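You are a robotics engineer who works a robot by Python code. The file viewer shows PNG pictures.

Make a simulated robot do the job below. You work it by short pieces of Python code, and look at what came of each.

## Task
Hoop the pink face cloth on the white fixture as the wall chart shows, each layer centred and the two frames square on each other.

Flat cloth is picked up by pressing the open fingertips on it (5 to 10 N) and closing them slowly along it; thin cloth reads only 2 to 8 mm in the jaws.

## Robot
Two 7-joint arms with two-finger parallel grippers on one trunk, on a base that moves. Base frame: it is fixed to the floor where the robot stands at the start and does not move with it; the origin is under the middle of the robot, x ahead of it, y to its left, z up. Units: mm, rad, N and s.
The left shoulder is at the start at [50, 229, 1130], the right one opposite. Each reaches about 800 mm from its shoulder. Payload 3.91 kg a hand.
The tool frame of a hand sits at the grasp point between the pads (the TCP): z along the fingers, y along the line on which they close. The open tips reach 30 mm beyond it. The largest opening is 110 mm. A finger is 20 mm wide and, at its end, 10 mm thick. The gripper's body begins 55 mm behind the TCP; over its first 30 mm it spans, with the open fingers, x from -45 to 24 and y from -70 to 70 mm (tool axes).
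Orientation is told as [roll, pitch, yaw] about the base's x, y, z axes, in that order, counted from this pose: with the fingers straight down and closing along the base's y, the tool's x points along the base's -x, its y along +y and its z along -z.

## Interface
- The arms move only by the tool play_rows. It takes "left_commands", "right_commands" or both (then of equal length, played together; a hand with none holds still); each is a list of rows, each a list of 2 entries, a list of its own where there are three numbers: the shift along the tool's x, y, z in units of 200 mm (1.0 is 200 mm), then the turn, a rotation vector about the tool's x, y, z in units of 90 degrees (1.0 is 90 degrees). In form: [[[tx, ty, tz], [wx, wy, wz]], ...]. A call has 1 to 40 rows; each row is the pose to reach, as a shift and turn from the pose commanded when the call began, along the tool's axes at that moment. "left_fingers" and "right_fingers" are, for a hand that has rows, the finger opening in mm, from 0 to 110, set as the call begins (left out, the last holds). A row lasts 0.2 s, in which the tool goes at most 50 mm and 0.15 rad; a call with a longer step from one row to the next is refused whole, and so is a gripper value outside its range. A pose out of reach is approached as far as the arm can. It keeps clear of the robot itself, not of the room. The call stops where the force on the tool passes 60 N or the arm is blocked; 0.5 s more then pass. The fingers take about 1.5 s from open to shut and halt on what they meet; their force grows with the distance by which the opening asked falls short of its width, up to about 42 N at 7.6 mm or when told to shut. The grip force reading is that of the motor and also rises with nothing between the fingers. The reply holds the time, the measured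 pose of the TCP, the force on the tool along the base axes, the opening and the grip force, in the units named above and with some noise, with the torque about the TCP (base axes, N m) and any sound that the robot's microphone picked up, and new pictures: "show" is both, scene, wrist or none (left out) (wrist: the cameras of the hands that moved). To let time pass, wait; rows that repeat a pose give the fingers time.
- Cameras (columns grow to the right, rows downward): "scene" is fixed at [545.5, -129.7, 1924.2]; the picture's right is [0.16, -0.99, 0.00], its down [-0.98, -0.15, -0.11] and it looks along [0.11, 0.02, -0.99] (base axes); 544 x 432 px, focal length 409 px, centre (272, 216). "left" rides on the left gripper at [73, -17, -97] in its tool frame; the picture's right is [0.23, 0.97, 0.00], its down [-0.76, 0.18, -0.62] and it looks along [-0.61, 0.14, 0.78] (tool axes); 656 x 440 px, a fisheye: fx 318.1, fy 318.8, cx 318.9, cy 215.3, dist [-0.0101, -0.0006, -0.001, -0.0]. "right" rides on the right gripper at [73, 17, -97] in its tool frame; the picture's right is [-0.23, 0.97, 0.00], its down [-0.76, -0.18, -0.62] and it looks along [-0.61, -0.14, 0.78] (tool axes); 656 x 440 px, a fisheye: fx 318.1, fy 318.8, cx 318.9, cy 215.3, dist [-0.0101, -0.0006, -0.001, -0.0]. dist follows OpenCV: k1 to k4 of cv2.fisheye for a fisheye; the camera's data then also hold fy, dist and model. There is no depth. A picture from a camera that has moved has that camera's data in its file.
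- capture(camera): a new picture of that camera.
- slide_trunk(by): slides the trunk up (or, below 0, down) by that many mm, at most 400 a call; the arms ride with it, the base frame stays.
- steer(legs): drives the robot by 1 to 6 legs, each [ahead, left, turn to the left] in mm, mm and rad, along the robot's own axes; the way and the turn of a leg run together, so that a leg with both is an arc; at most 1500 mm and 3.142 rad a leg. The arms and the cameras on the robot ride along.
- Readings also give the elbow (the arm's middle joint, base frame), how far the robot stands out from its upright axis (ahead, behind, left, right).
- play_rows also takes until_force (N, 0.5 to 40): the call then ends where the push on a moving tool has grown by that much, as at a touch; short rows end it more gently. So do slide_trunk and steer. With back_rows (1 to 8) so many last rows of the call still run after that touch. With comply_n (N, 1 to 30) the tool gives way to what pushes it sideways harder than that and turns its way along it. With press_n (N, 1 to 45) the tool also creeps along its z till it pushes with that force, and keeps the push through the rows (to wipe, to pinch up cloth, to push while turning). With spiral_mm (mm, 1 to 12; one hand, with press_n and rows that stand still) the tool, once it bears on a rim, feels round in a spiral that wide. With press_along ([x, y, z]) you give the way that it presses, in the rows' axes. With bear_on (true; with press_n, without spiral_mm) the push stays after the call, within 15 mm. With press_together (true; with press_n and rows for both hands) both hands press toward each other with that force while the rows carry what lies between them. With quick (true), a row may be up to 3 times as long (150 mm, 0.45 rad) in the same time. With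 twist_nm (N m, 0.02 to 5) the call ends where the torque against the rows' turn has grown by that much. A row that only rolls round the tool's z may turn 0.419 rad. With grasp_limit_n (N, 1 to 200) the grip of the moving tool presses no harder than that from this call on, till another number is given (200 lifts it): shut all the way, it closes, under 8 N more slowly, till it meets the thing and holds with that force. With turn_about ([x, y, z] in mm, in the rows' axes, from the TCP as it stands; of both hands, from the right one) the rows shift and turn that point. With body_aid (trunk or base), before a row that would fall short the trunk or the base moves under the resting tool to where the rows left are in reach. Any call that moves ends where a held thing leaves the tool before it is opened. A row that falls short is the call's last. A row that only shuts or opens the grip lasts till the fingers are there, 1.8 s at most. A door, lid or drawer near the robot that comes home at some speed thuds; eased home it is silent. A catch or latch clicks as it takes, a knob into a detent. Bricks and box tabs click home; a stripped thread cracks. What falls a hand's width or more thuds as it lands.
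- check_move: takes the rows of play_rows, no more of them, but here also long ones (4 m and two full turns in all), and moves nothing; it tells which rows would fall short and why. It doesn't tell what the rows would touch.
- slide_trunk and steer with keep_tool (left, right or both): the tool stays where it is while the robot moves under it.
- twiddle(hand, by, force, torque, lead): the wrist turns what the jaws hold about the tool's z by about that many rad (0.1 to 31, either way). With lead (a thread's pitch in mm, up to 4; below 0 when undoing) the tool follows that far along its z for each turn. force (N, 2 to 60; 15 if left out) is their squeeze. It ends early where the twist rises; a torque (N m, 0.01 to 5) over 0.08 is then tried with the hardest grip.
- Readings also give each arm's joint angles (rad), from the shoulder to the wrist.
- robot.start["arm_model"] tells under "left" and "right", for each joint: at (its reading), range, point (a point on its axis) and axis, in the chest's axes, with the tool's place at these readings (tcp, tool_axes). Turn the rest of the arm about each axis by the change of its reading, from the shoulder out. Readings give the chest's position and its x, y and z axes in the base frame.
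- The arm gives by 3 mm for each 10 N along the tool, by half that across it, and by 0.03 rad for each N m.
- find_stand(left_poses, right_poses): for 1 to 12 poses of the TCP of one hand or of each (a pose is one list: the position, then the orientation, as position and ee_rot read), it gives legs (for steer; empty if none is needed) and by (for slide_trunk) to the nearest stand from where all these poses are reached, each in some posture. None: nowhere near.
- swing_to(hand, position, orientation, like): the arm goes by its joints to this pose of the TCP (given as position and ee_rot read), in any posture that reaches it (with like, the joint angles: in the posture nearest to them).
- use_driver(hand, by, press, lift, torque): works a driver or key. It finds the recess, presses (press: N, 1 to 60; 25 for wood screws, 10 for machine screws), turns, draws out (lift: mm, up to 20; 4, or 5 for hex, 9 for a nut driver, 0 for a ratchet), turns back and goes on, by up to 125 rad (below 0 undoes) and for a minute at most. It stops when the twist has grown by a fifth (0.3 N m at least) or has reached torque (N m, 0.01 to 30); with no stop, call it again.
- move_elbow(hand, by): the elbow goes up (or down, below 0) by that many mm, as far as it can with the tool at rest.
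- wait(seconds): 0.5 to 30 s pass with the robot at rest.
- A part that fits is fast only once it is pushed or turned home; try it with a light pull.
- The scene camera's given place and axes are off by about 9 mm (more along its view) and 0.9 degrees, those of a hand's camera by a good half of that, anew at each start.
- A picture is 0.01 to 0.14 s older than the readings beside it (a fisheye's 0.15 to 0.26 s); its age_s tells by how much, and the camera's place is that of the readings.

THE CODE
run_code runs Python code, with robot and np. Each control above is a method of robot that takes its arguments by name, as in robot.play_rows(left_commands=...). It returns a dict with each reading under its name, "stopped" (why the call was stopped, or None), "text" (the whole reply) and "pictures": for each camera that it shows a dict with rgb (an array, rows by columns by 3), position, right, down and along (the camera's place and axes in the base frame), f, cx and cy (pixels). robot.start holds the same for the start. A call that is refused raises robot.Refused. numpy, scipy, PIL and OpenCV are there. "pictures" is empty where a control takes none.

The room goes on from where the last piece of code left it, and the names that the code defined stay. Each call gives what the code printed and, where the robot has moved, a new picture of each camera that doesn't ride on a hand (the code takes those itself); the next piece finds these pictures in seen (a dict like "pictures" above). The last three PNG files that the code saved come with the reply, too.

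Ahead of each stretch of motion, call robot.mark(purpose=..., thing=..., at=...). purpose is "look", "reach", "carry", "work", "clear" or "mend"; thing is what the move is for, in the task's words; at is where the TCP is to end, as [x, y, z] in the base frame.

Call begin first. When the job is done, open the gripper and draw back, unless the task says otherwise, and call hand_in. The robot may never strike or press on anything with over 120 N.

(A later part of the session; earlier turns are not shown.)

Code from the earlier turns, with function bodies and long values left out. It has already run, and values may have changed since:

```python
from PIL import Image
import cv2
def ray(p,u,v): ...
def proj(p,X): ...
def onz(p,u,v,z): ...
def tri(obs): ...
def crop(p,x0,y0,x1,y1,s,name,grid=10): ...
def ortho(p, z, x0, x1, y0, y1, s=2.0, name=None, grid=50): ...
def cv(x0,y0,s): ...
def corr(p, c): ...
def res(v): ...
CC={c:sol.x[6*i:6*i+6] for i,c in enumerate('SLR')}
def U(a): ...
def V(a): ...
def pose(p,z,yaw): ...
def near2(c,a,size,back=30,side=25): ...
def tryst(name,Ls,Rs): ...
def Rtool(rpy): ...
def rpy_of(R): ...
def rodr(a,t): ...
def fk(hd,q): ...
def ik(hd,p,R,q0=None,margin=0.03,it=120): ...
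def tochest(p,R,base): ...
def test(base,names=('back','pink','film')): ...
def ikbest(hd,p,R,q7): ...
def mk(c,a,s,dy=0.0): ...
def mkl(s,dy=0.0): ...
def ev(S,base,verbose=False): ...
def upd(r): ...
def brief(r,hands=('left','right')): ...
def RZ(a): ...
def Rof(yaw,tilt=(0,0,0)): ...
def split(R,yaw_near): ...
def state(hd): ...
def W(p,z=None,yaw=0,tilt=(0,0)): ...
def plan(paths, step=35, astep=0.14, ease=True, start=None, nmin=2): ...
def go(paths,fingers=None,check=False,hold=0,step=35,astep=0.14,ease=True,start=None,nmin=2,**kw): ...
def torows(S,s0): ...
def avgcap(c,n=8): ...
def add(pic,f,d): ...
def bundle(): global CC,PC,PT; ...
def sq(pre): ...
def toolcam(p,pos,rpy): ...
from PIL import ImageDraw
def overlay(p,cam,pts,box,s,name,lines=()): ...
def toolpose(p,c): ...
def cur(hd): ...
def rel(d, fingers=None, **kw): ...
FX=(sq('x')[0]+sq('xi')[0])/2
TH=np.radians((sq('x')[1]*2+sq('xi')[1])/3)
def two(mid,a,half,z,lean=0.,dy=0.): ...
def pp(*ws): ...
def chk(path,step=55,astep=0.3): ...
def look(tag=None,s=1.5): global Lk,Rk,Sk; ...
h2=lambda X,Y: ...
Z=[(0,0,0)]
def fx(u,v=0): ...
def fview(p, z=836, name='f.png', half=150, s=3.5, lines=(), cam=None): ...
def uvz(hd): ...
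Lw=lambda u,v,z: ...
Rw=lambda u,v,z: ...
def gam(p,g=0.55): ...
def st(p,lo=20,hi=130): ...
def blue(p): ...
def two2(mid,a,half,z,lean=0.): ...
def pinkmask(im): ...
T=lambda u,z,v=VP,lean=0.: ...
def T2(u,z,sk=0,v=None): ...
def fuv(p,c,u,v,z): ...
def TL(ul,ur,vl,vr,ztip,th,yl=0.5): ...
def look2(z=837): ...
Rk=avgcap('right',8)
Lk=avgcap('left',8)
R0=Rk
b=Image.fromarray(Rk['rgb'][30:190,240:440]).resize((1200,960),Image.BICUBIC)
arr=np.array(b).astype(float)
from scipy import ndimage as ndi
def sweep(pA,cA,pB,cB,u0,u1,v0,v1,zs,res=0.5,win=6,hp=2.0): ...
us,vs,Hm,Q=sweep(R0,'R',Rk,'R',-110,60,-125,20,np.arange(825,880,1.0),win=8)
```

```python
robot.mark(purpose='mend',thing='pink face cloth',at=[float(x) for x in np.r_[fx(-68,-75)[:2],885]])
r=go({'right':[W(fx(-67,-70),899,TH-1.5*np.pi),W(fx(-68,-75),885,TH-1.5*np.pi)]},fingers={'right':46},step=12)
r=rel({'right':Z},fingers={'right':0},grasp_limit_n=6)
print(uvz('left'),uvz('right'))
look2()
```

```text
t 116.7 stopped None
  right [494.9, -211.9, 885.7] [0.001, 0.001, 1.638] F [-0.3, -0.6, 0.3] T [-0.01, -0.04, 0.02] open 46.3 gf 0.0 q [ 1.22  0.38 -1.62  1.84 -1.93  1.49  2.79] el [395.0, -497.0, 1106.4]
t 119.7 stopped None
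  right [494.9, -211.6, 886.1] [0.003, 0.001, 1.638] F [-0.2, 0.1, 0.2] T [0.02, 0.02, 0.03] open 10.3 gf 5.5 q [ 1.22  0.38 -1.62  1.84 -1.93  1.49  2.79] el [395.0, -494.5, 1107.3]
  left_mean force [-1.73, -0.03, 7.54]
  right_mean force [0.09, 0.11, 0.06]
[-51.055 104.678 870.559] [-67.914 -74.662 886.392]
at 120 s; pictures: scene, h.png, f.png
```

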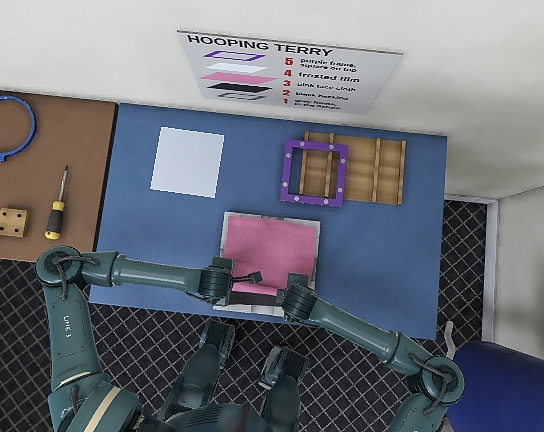

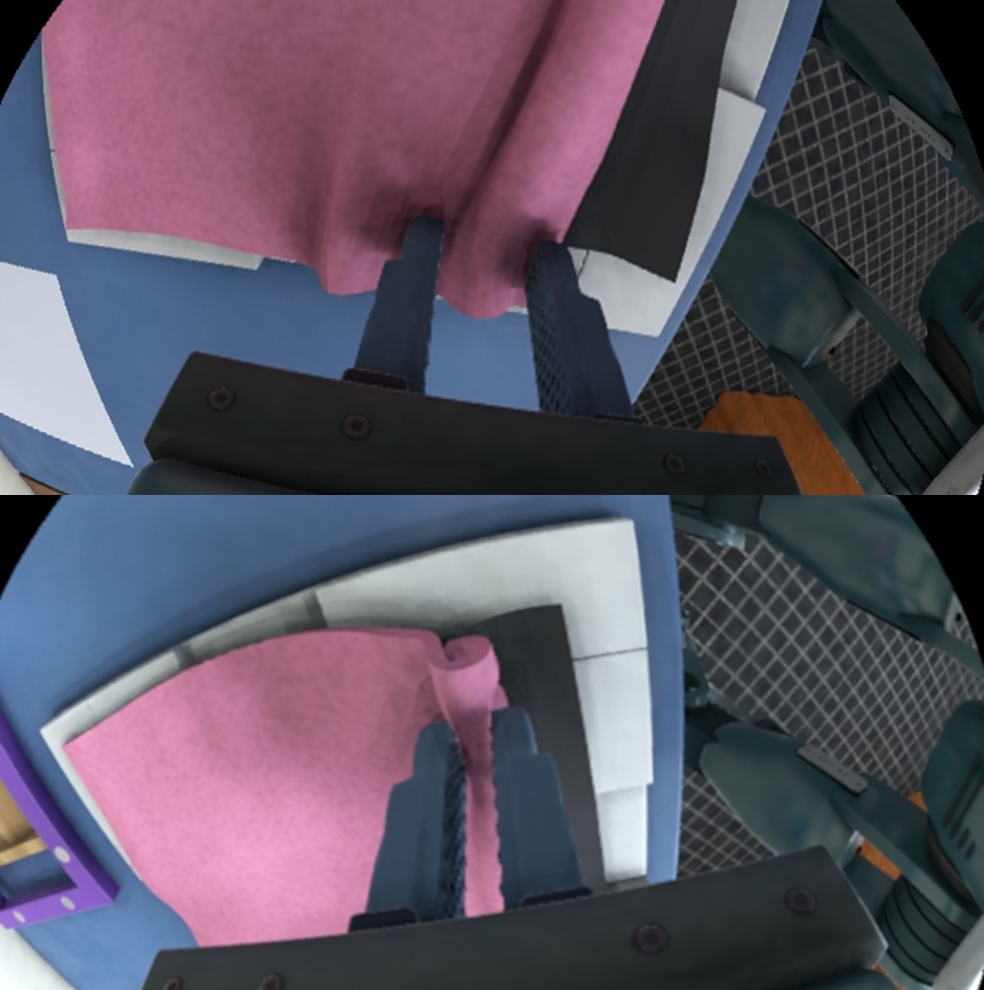

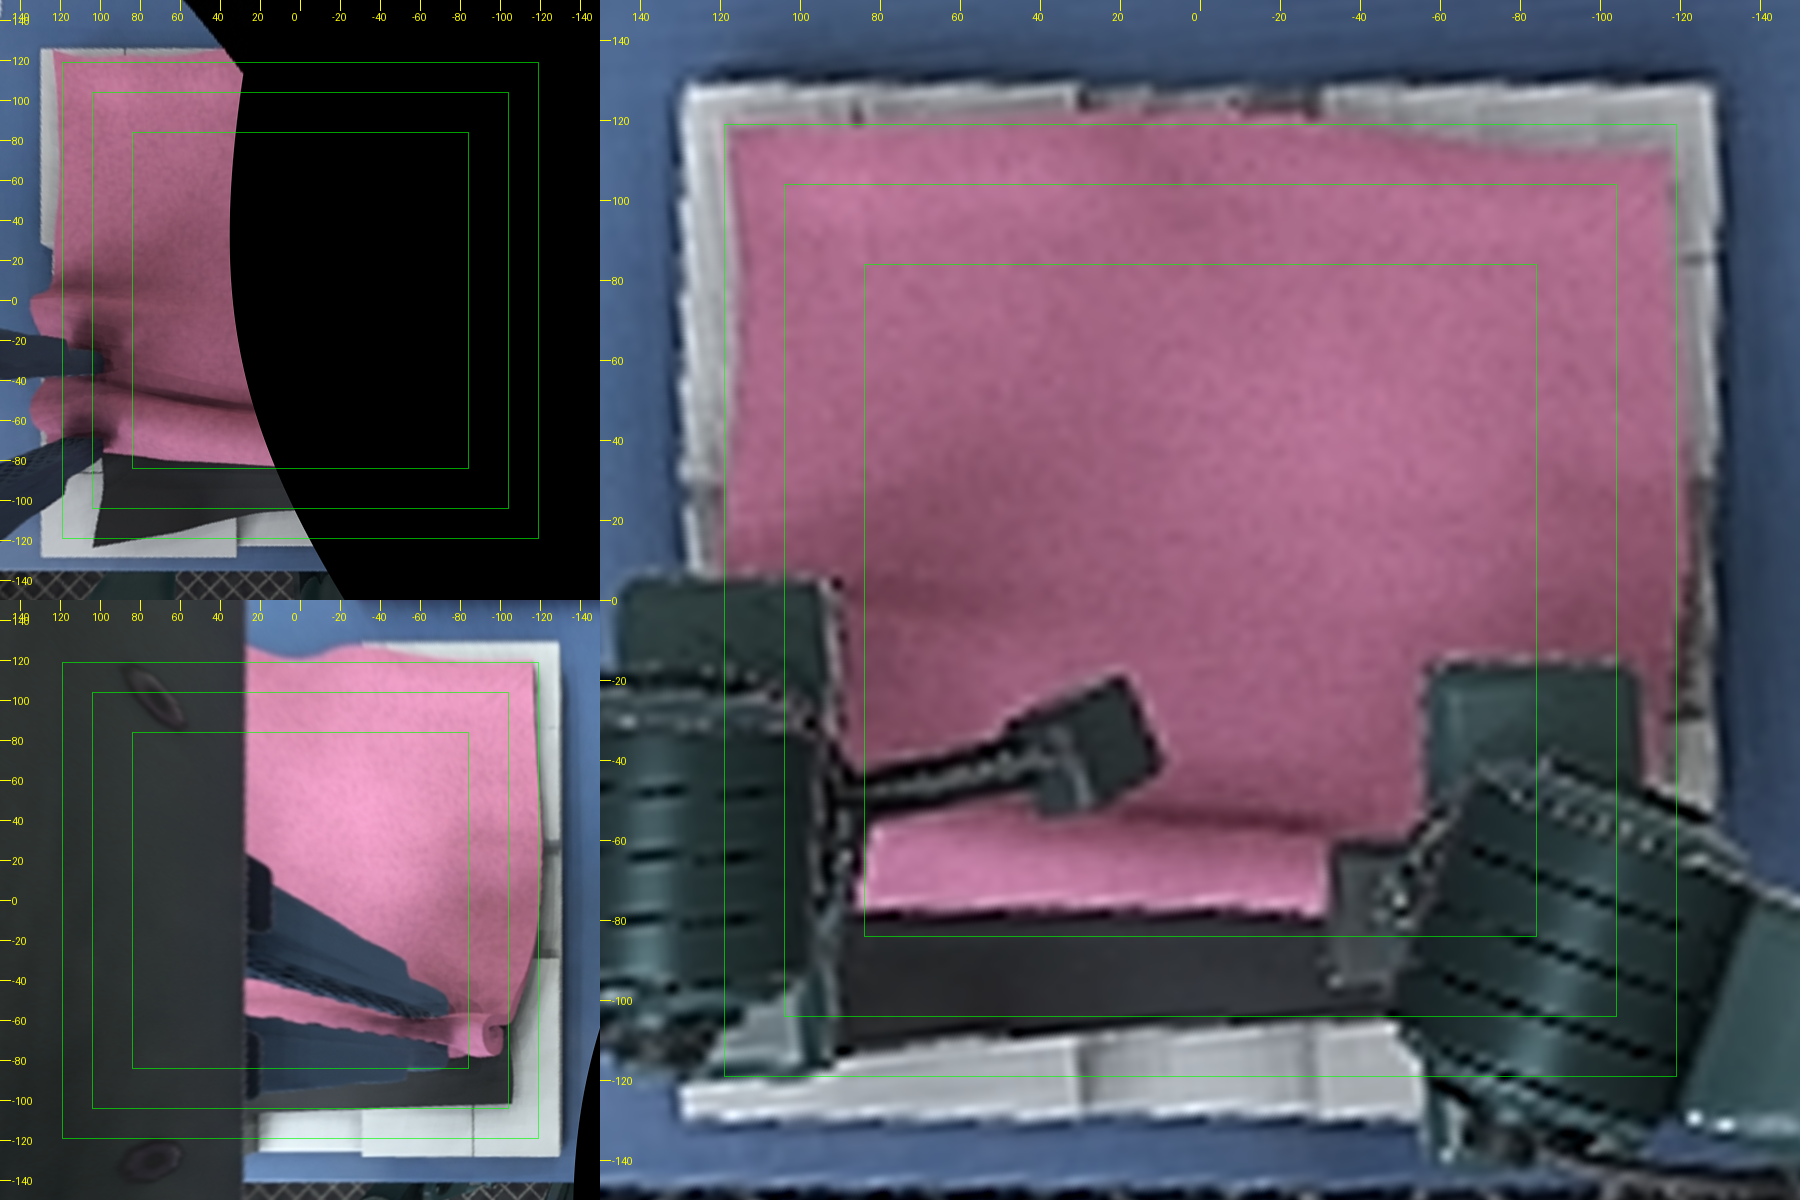

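```python
RT=lambda u,v,zt,th: TL(0,u,0,v,zt,th)[1]
robot.mark(purpose='mend',thing='pink face cloth',at=[float(x) for x in RT(-62,-76,878,0.3)[:3]])
r=go({'right':[RT(-62,-76,878,0.3)]},step=8,astep=0.08)
print(uvz('left'),uvz('right'))
look2()
Image.fromarray(Rk['rgb'][60:210,240:440]).resize((1000,750),Image.BICUBIC).save('z.png')
```

```text
t 121.2 stopped None
  right [508.7, -211.2, 906.1] [0.299, 0.0, 1.636] F [0.0, 2.1, -0.7] T [0.0, -0.02, -0.02] open 10.3 gf 5.9 q [ 1.25  0.27 -1.55  1.56 -1.62  1.66  2.6 ] el [412.0, -464.9, 1111.7]
[-50.843 104.549 870.456] [-53.857 -74.963 905.724]
at 121 s; pictures: scene, h.png, f.png, z.png
```

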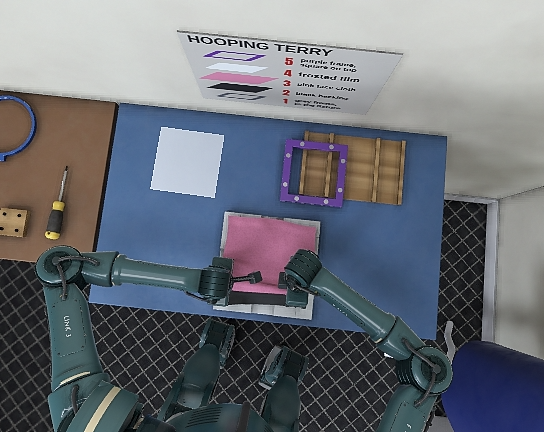

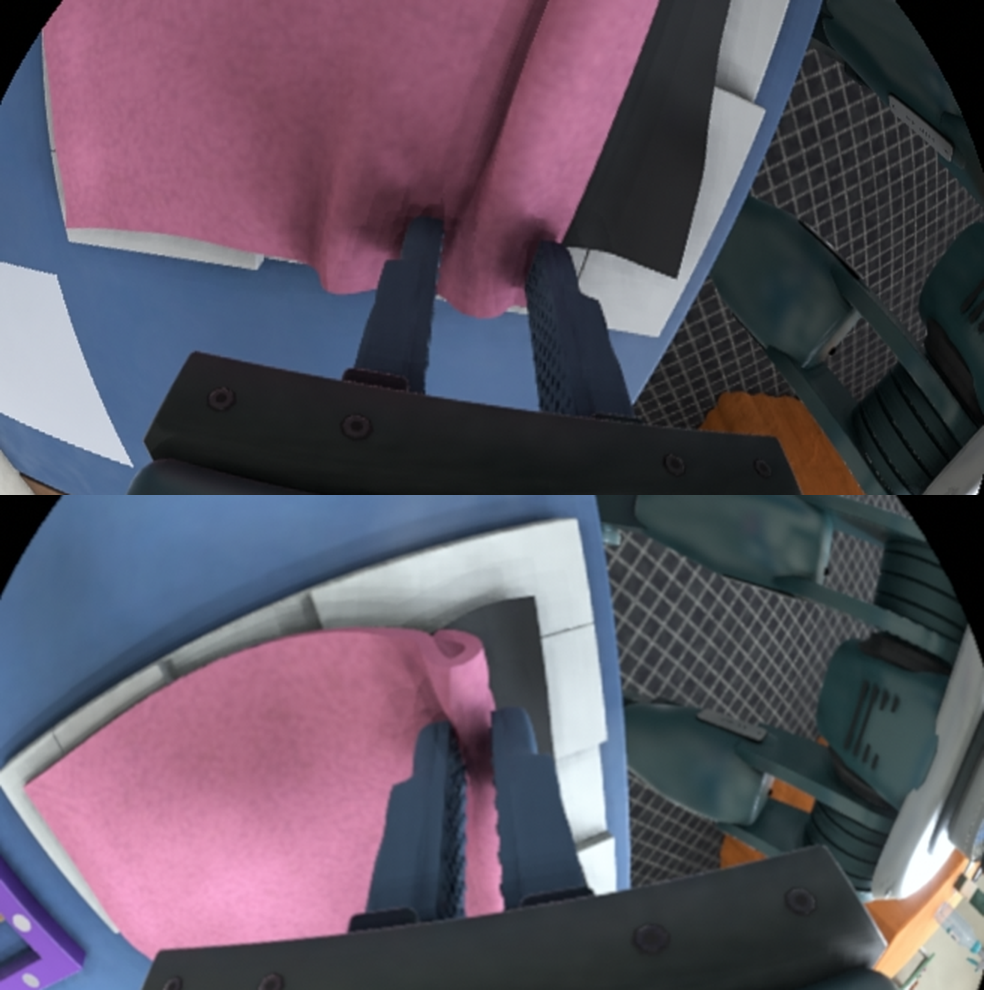

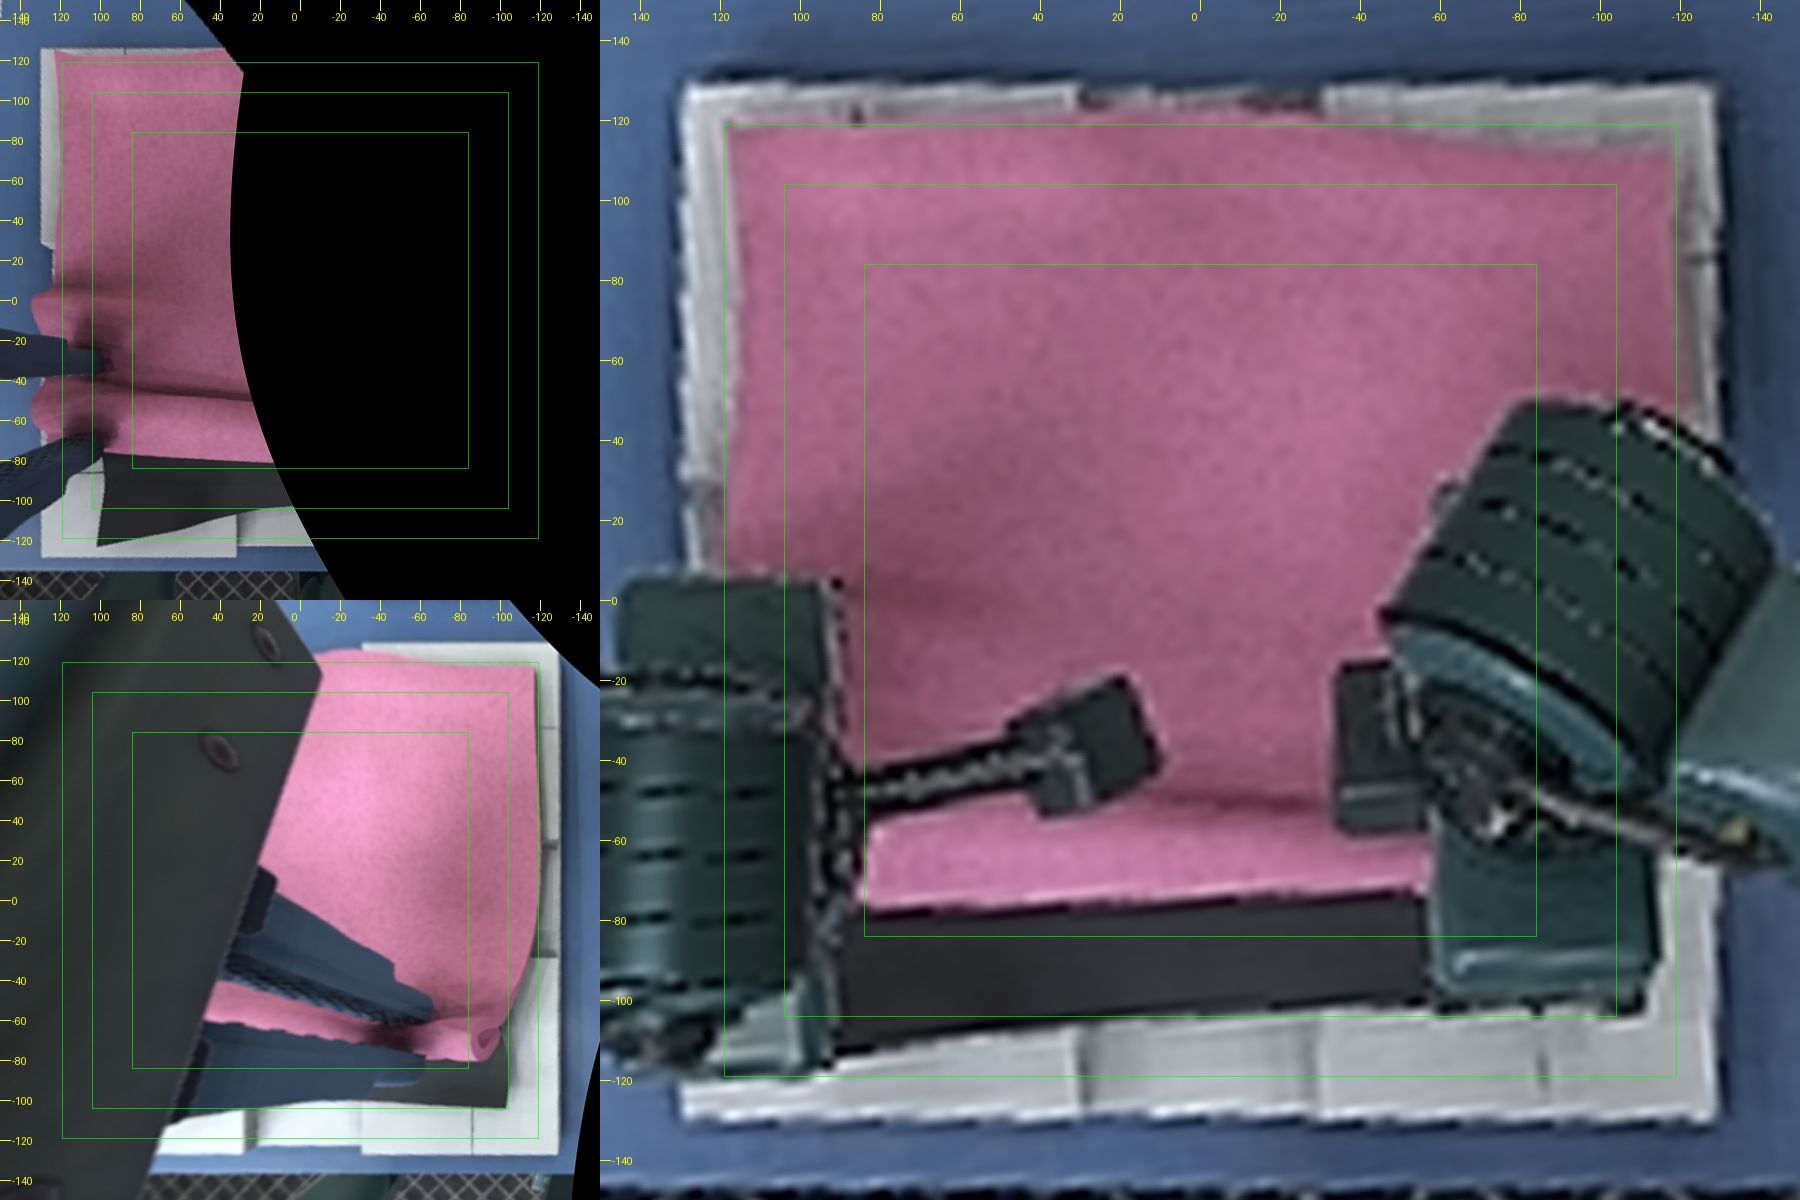

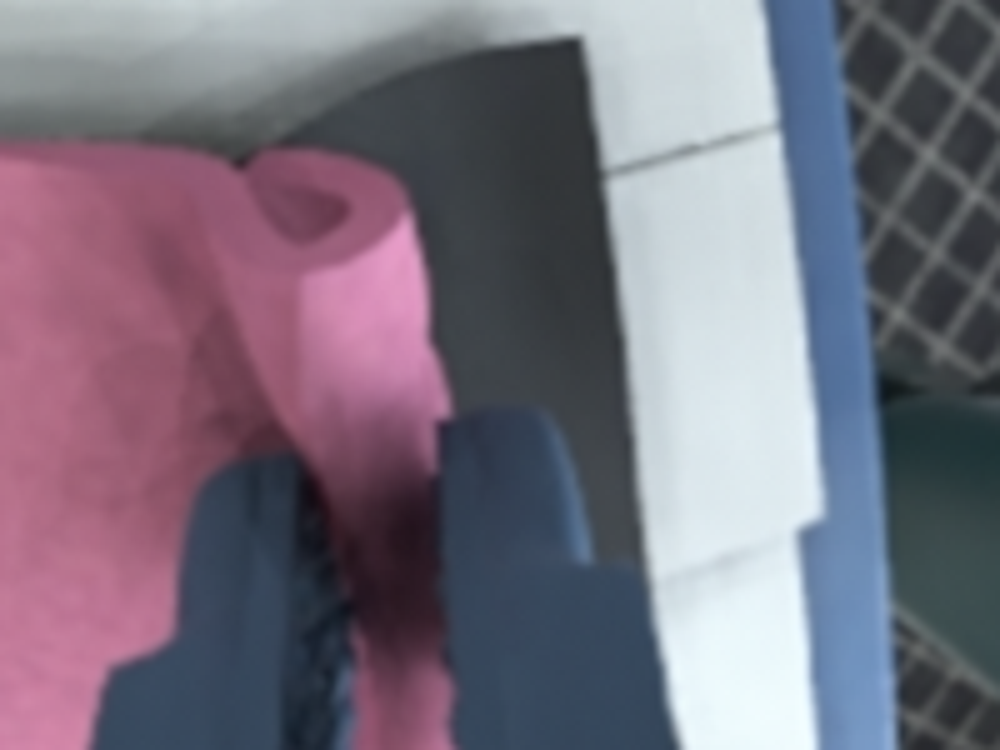

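```python
def pv(p,c,z,u0,u1,v0,v1,s=8,g=0.7):
    us=u1-(np.arange(int((u1-u0)*s))+.5)/s; vs=v1-(np.arange(int((v1-v0)*s))+.5)/s
    a,b=np.meshgrid(us,vs,indexing='ij'); X=FX[:2]+a[...,None]*U(TH)[:2]+b[...,None]*V(TH)[:2]
    uv=proj(corr(p,CC[c]),np.dstack([X,np.full_like(a,z)])).astype(np.float32)
    I=cv2.remap(p['rgb'],uv[...,0],uv[...,1],cv2.INTER_CUBIC); I=Image.fromarray((255*(I/255.)**g).astype(np.uint8)); dr=ImageDraw.Draw(I,'RGBA')
    for k in range(-200,200,10):
        if u0<k<u1: y=(u1-k)*s; dr.line([(0,y),(I.width,y)],fill=(255,255,0,40)); dr.text((2,y-10),str(k),fill=(255,255,0))
        if v0<k<v1: x=(v1-k)*s; dr.line([(x,0),(x,I.height)],fill=(255,255,0,40)); dr.text((x+2,2),str(k),fill=(255,255,0))
    return I
def hs(*ims):
    I=Image.new('RGB',(sum(i.width for i in ims),max(i.height for i in ims))); x=0
    for i in ims: I.paste(i,(x,0)); x+=i.width
    return I
Rk=avgcap('right',10)
hs(pv(R0,'R',836,-135,-10,-135,-30),pv(Rk,'R',836,-135,-10,-135,-30)).save('z.png')
for p in (R0,Rk): print(RZ(-TH)@(np.array(p['position'])-FX)+[0,0,FX[2]])
r=robot.wait(seconds=0.5); upd(r); brief(r)
```

```text
[ -74.688 -161.34  1000.5  ]
[ -41.541 -148.1   1003.1  ]
t 121.7 stopped None
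  left [500.8, -32.5, 870.4] [0.009, 0.004, 1.63] F [-1.9, -0.7, 7.8] T [-0.04, 0.15, 0.02] open 30.1 gf 0.2 q [ 1.09  0.79 -1.56  2.1  -2.03  1.46  0.03] el [475.9, 266.3, 1101.8]
  right [508.4, -210.9, 906.2] [0.299, -0.001, 1.636] F [-0.4, 0.5, -0.2] T [0.05, -0.02, 0.02] open 10.3 gf 5.6 q [ 1.25  0.27 -1.55  1.56 -1.62  1.66  2.6 ] el [409.5, -466.1, 1116.6]
  left_mean force [-1.26, -0.65, 7.37]
  right_mean force [-0.24, 1.12, -0.36]
at 122 s; pictures: scene, z.png
```

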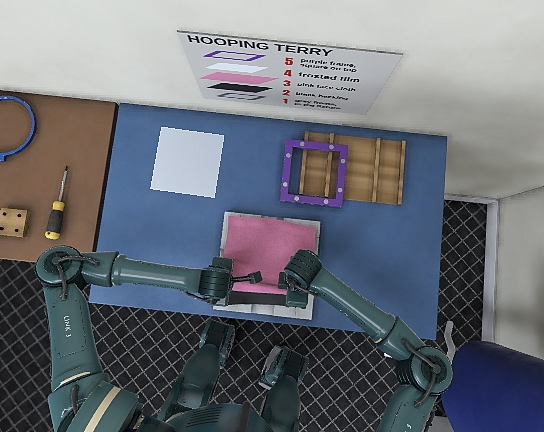

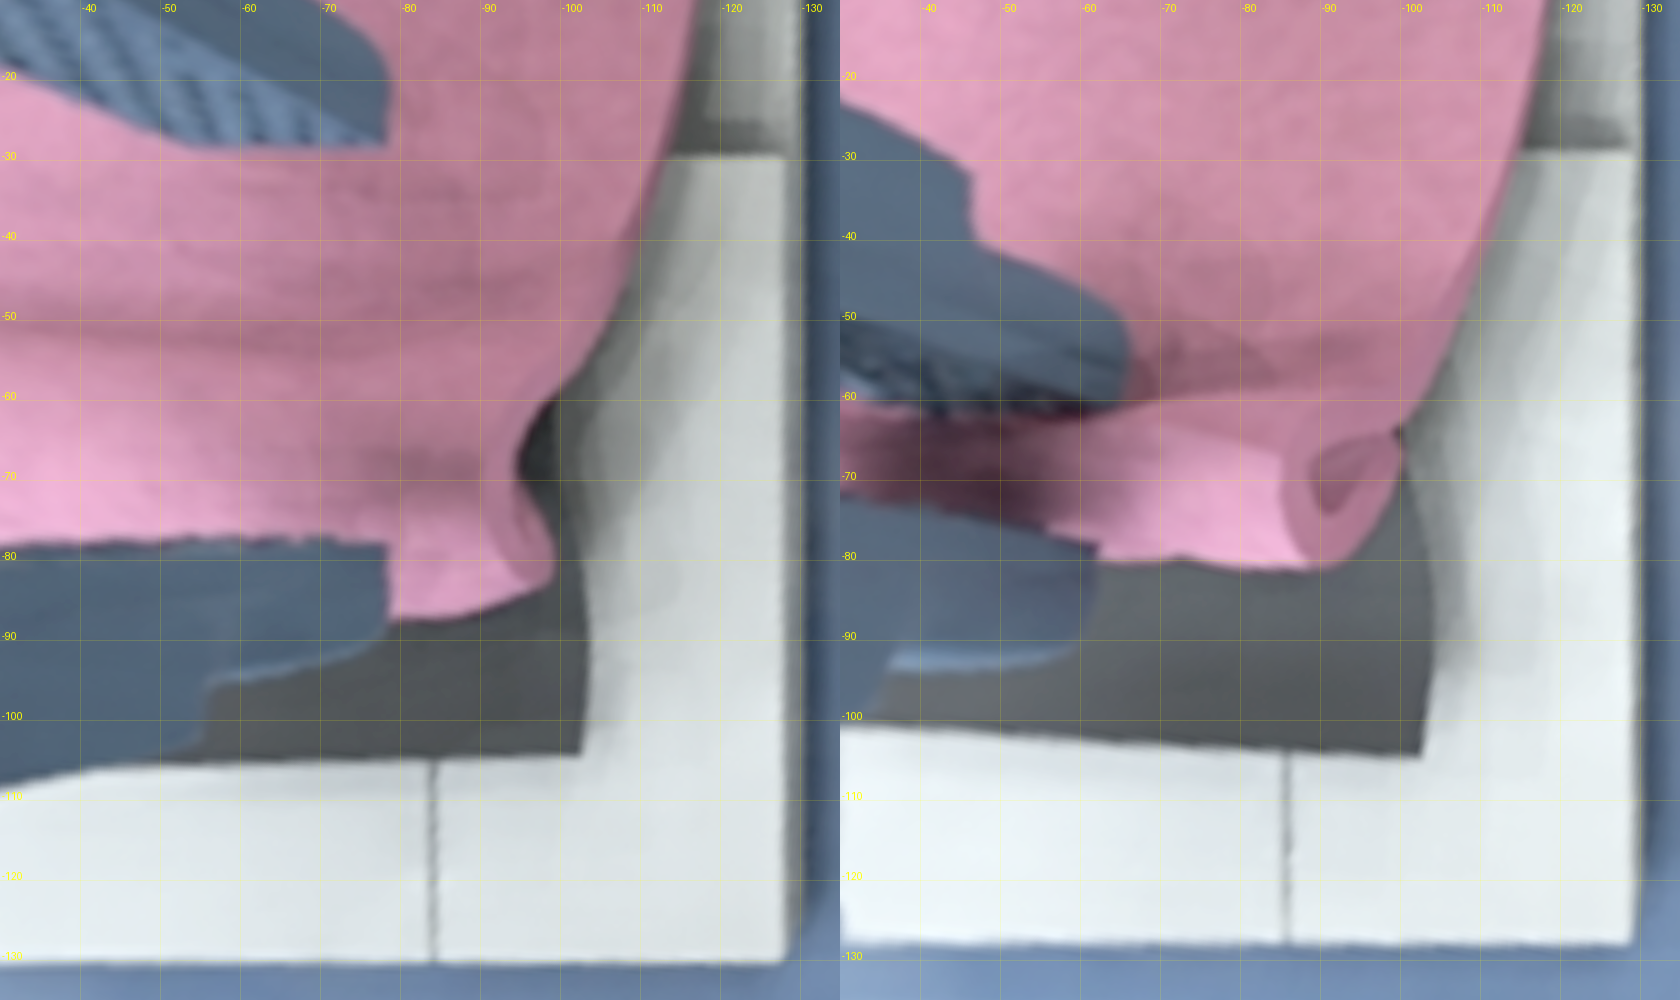

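```python
R1=Rk
r=go({'right':[RT(-56,-68,896,0.3)]},step=8,astep=0.08)
print(uvz('left'),uvz('right'))
look2()
hs(pv(R1,'R',836,-135,-10,-135,-30),pv(Rk,'R',836,-135,-10,-135,-30)).save('z.png')
```

```text
t 122.9 stopped None
  right [516.7, -205.9, 924.1] [0.299, -0.001, 1.636] F [-0.9, 1.9, -1.1] T [0.01, 0.04, 0.0] open 10.3 gf 5.4 q [ 1.28  0.25 -1.53  1.54 -1.6   1.68  2.61] el [418.4, -457.0, 1127.1]
[-50.231 104.321 870.939] [-46.337 -69.555 923.876]
at 123 s; pictures: scene, h.png, f.png, z.png
```

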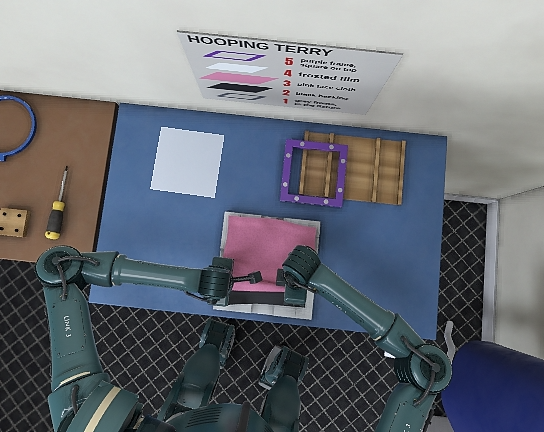

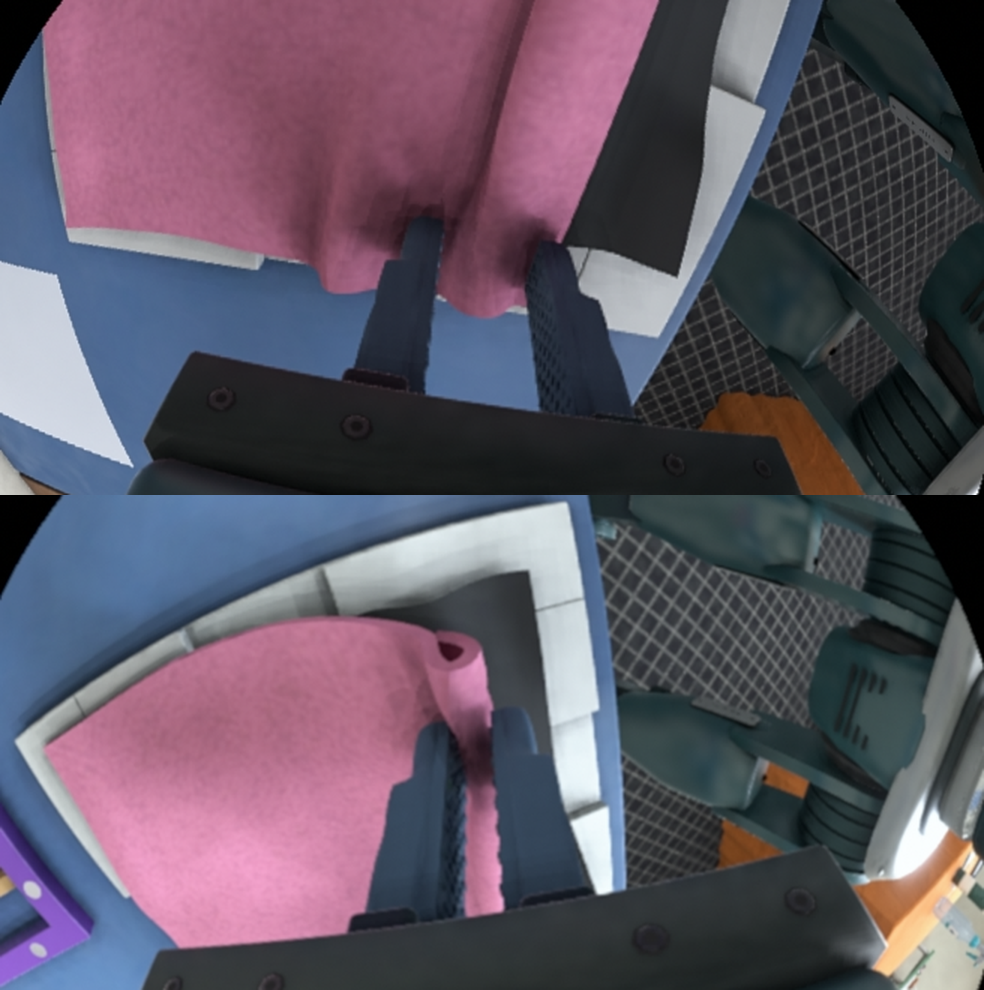

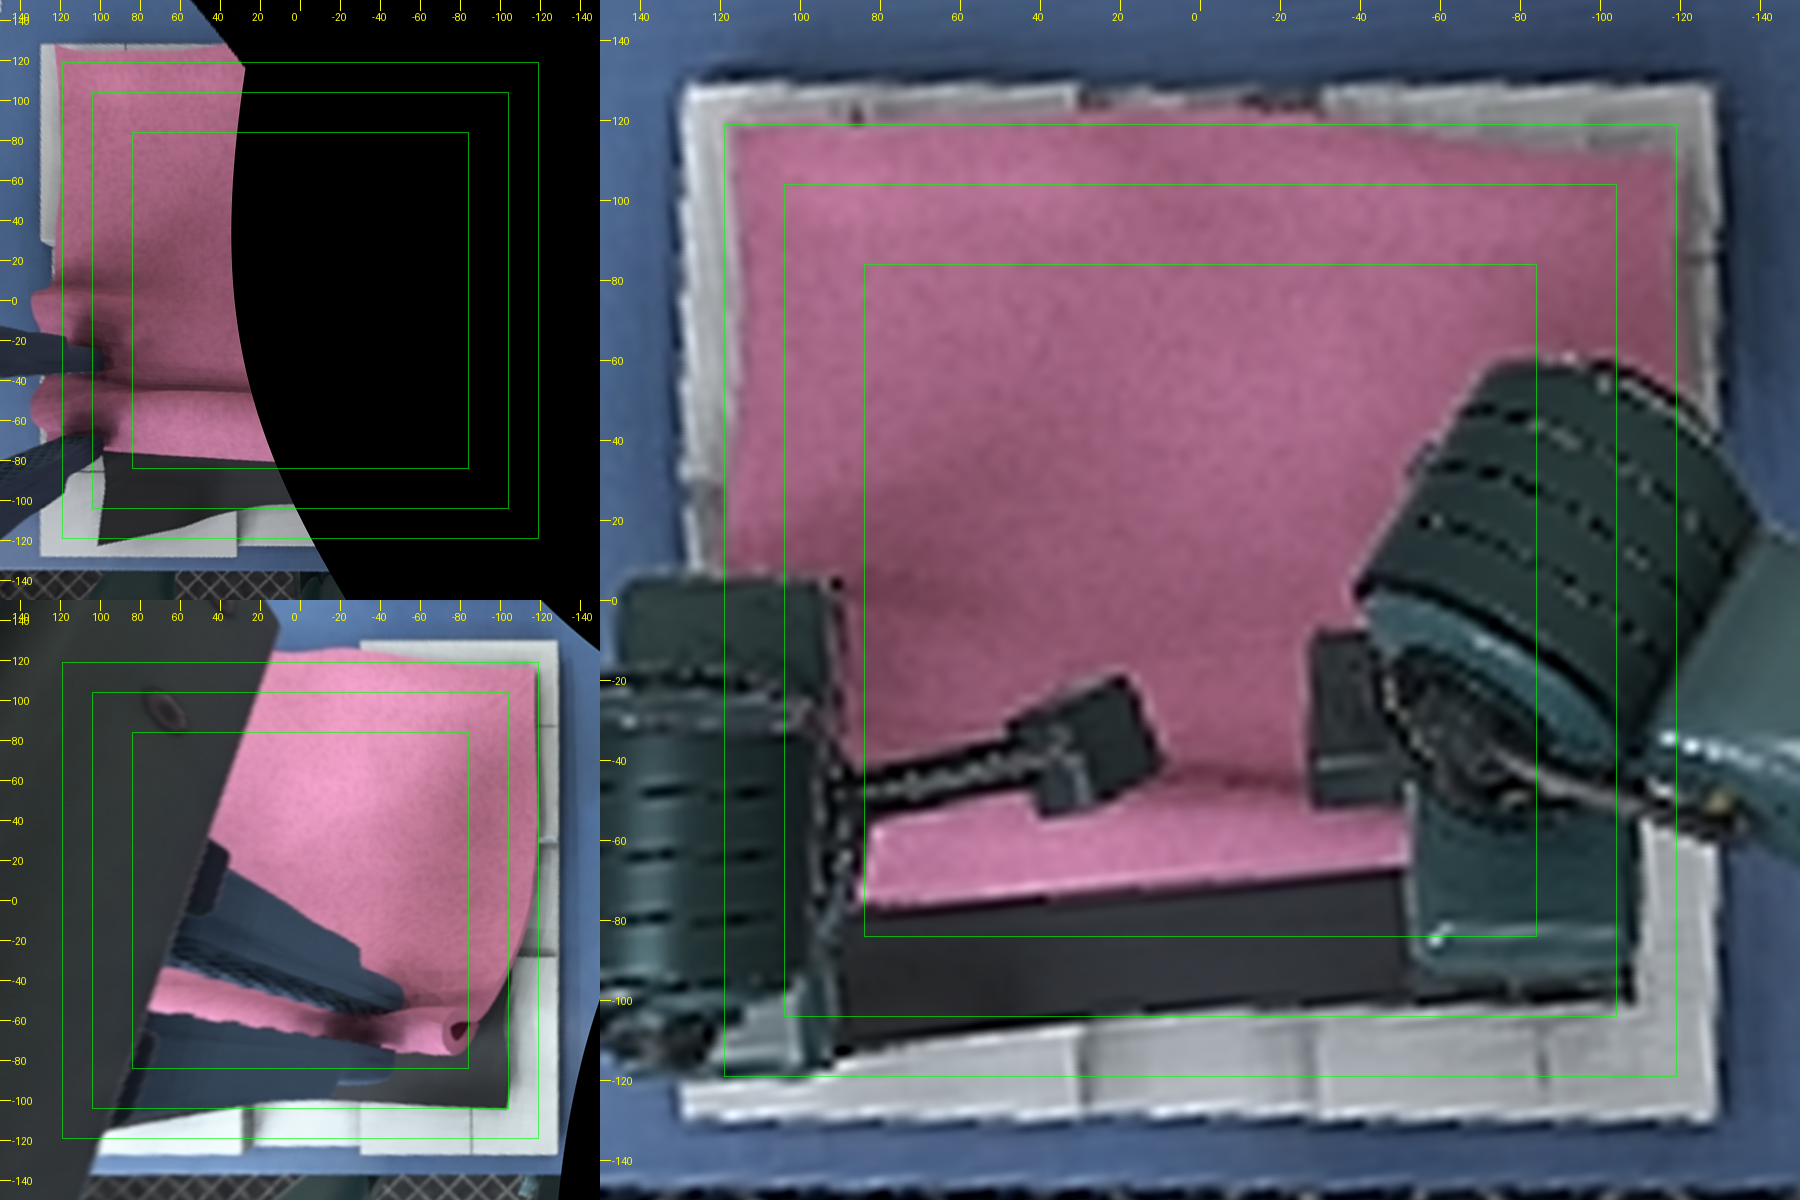

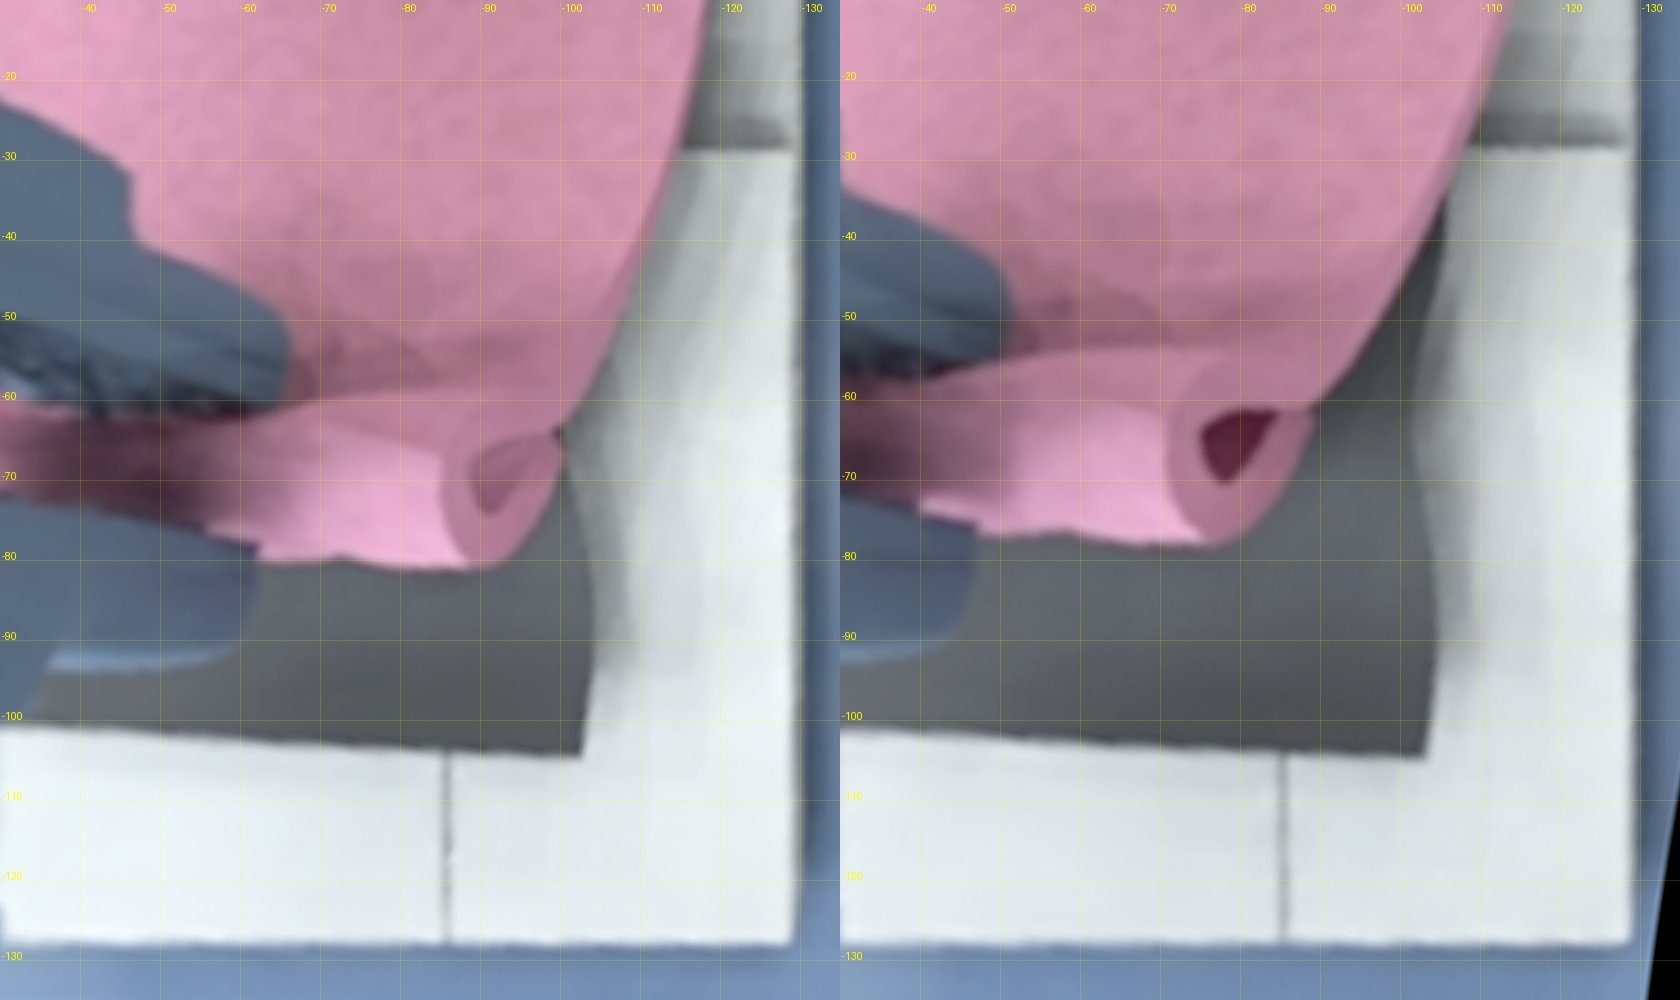

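```python
R1=Rk
robot.mark(purpose='mend',thing='pink face cloth',at=[float(x) for x in RT(-50,-75,854,0.55)[:3]])
path={'right':[RT(-62,-72,882,0.5),RT(-66,-75,868,0.6),RT(-60,-76,858,0.6),RT(-50,-76,854,0.55)]}
chk(path)
r=go(path,step=7,astep=0.08)
print(uvz('left'),uvz('right'))
look2()
hs(pv(R1,'R',836,-135,-10,-135,-30),pv(Rk,'R',836,-135,-10,-135,-30)).save('z.png')
```

```text
3 every row is in reach
t 125.1 stopped None
  right [530.0, -211.7, 880.7] [0.555, -0.004, 1.642] F [-0.1, 0.2, -0.1] T [0.02, 0.01, 0.0] open 10.3 gf 5.7 q [ 1.24  0.1  -1.62  1.14 -1.44  1.75  2.36] el [429.2, -418.0, 1110.4]
[-50.252 104.426 870.824] [-33.492 -76.276 879.481]
at 125 s; pictures: scene, h.png, f.png, z.png
```

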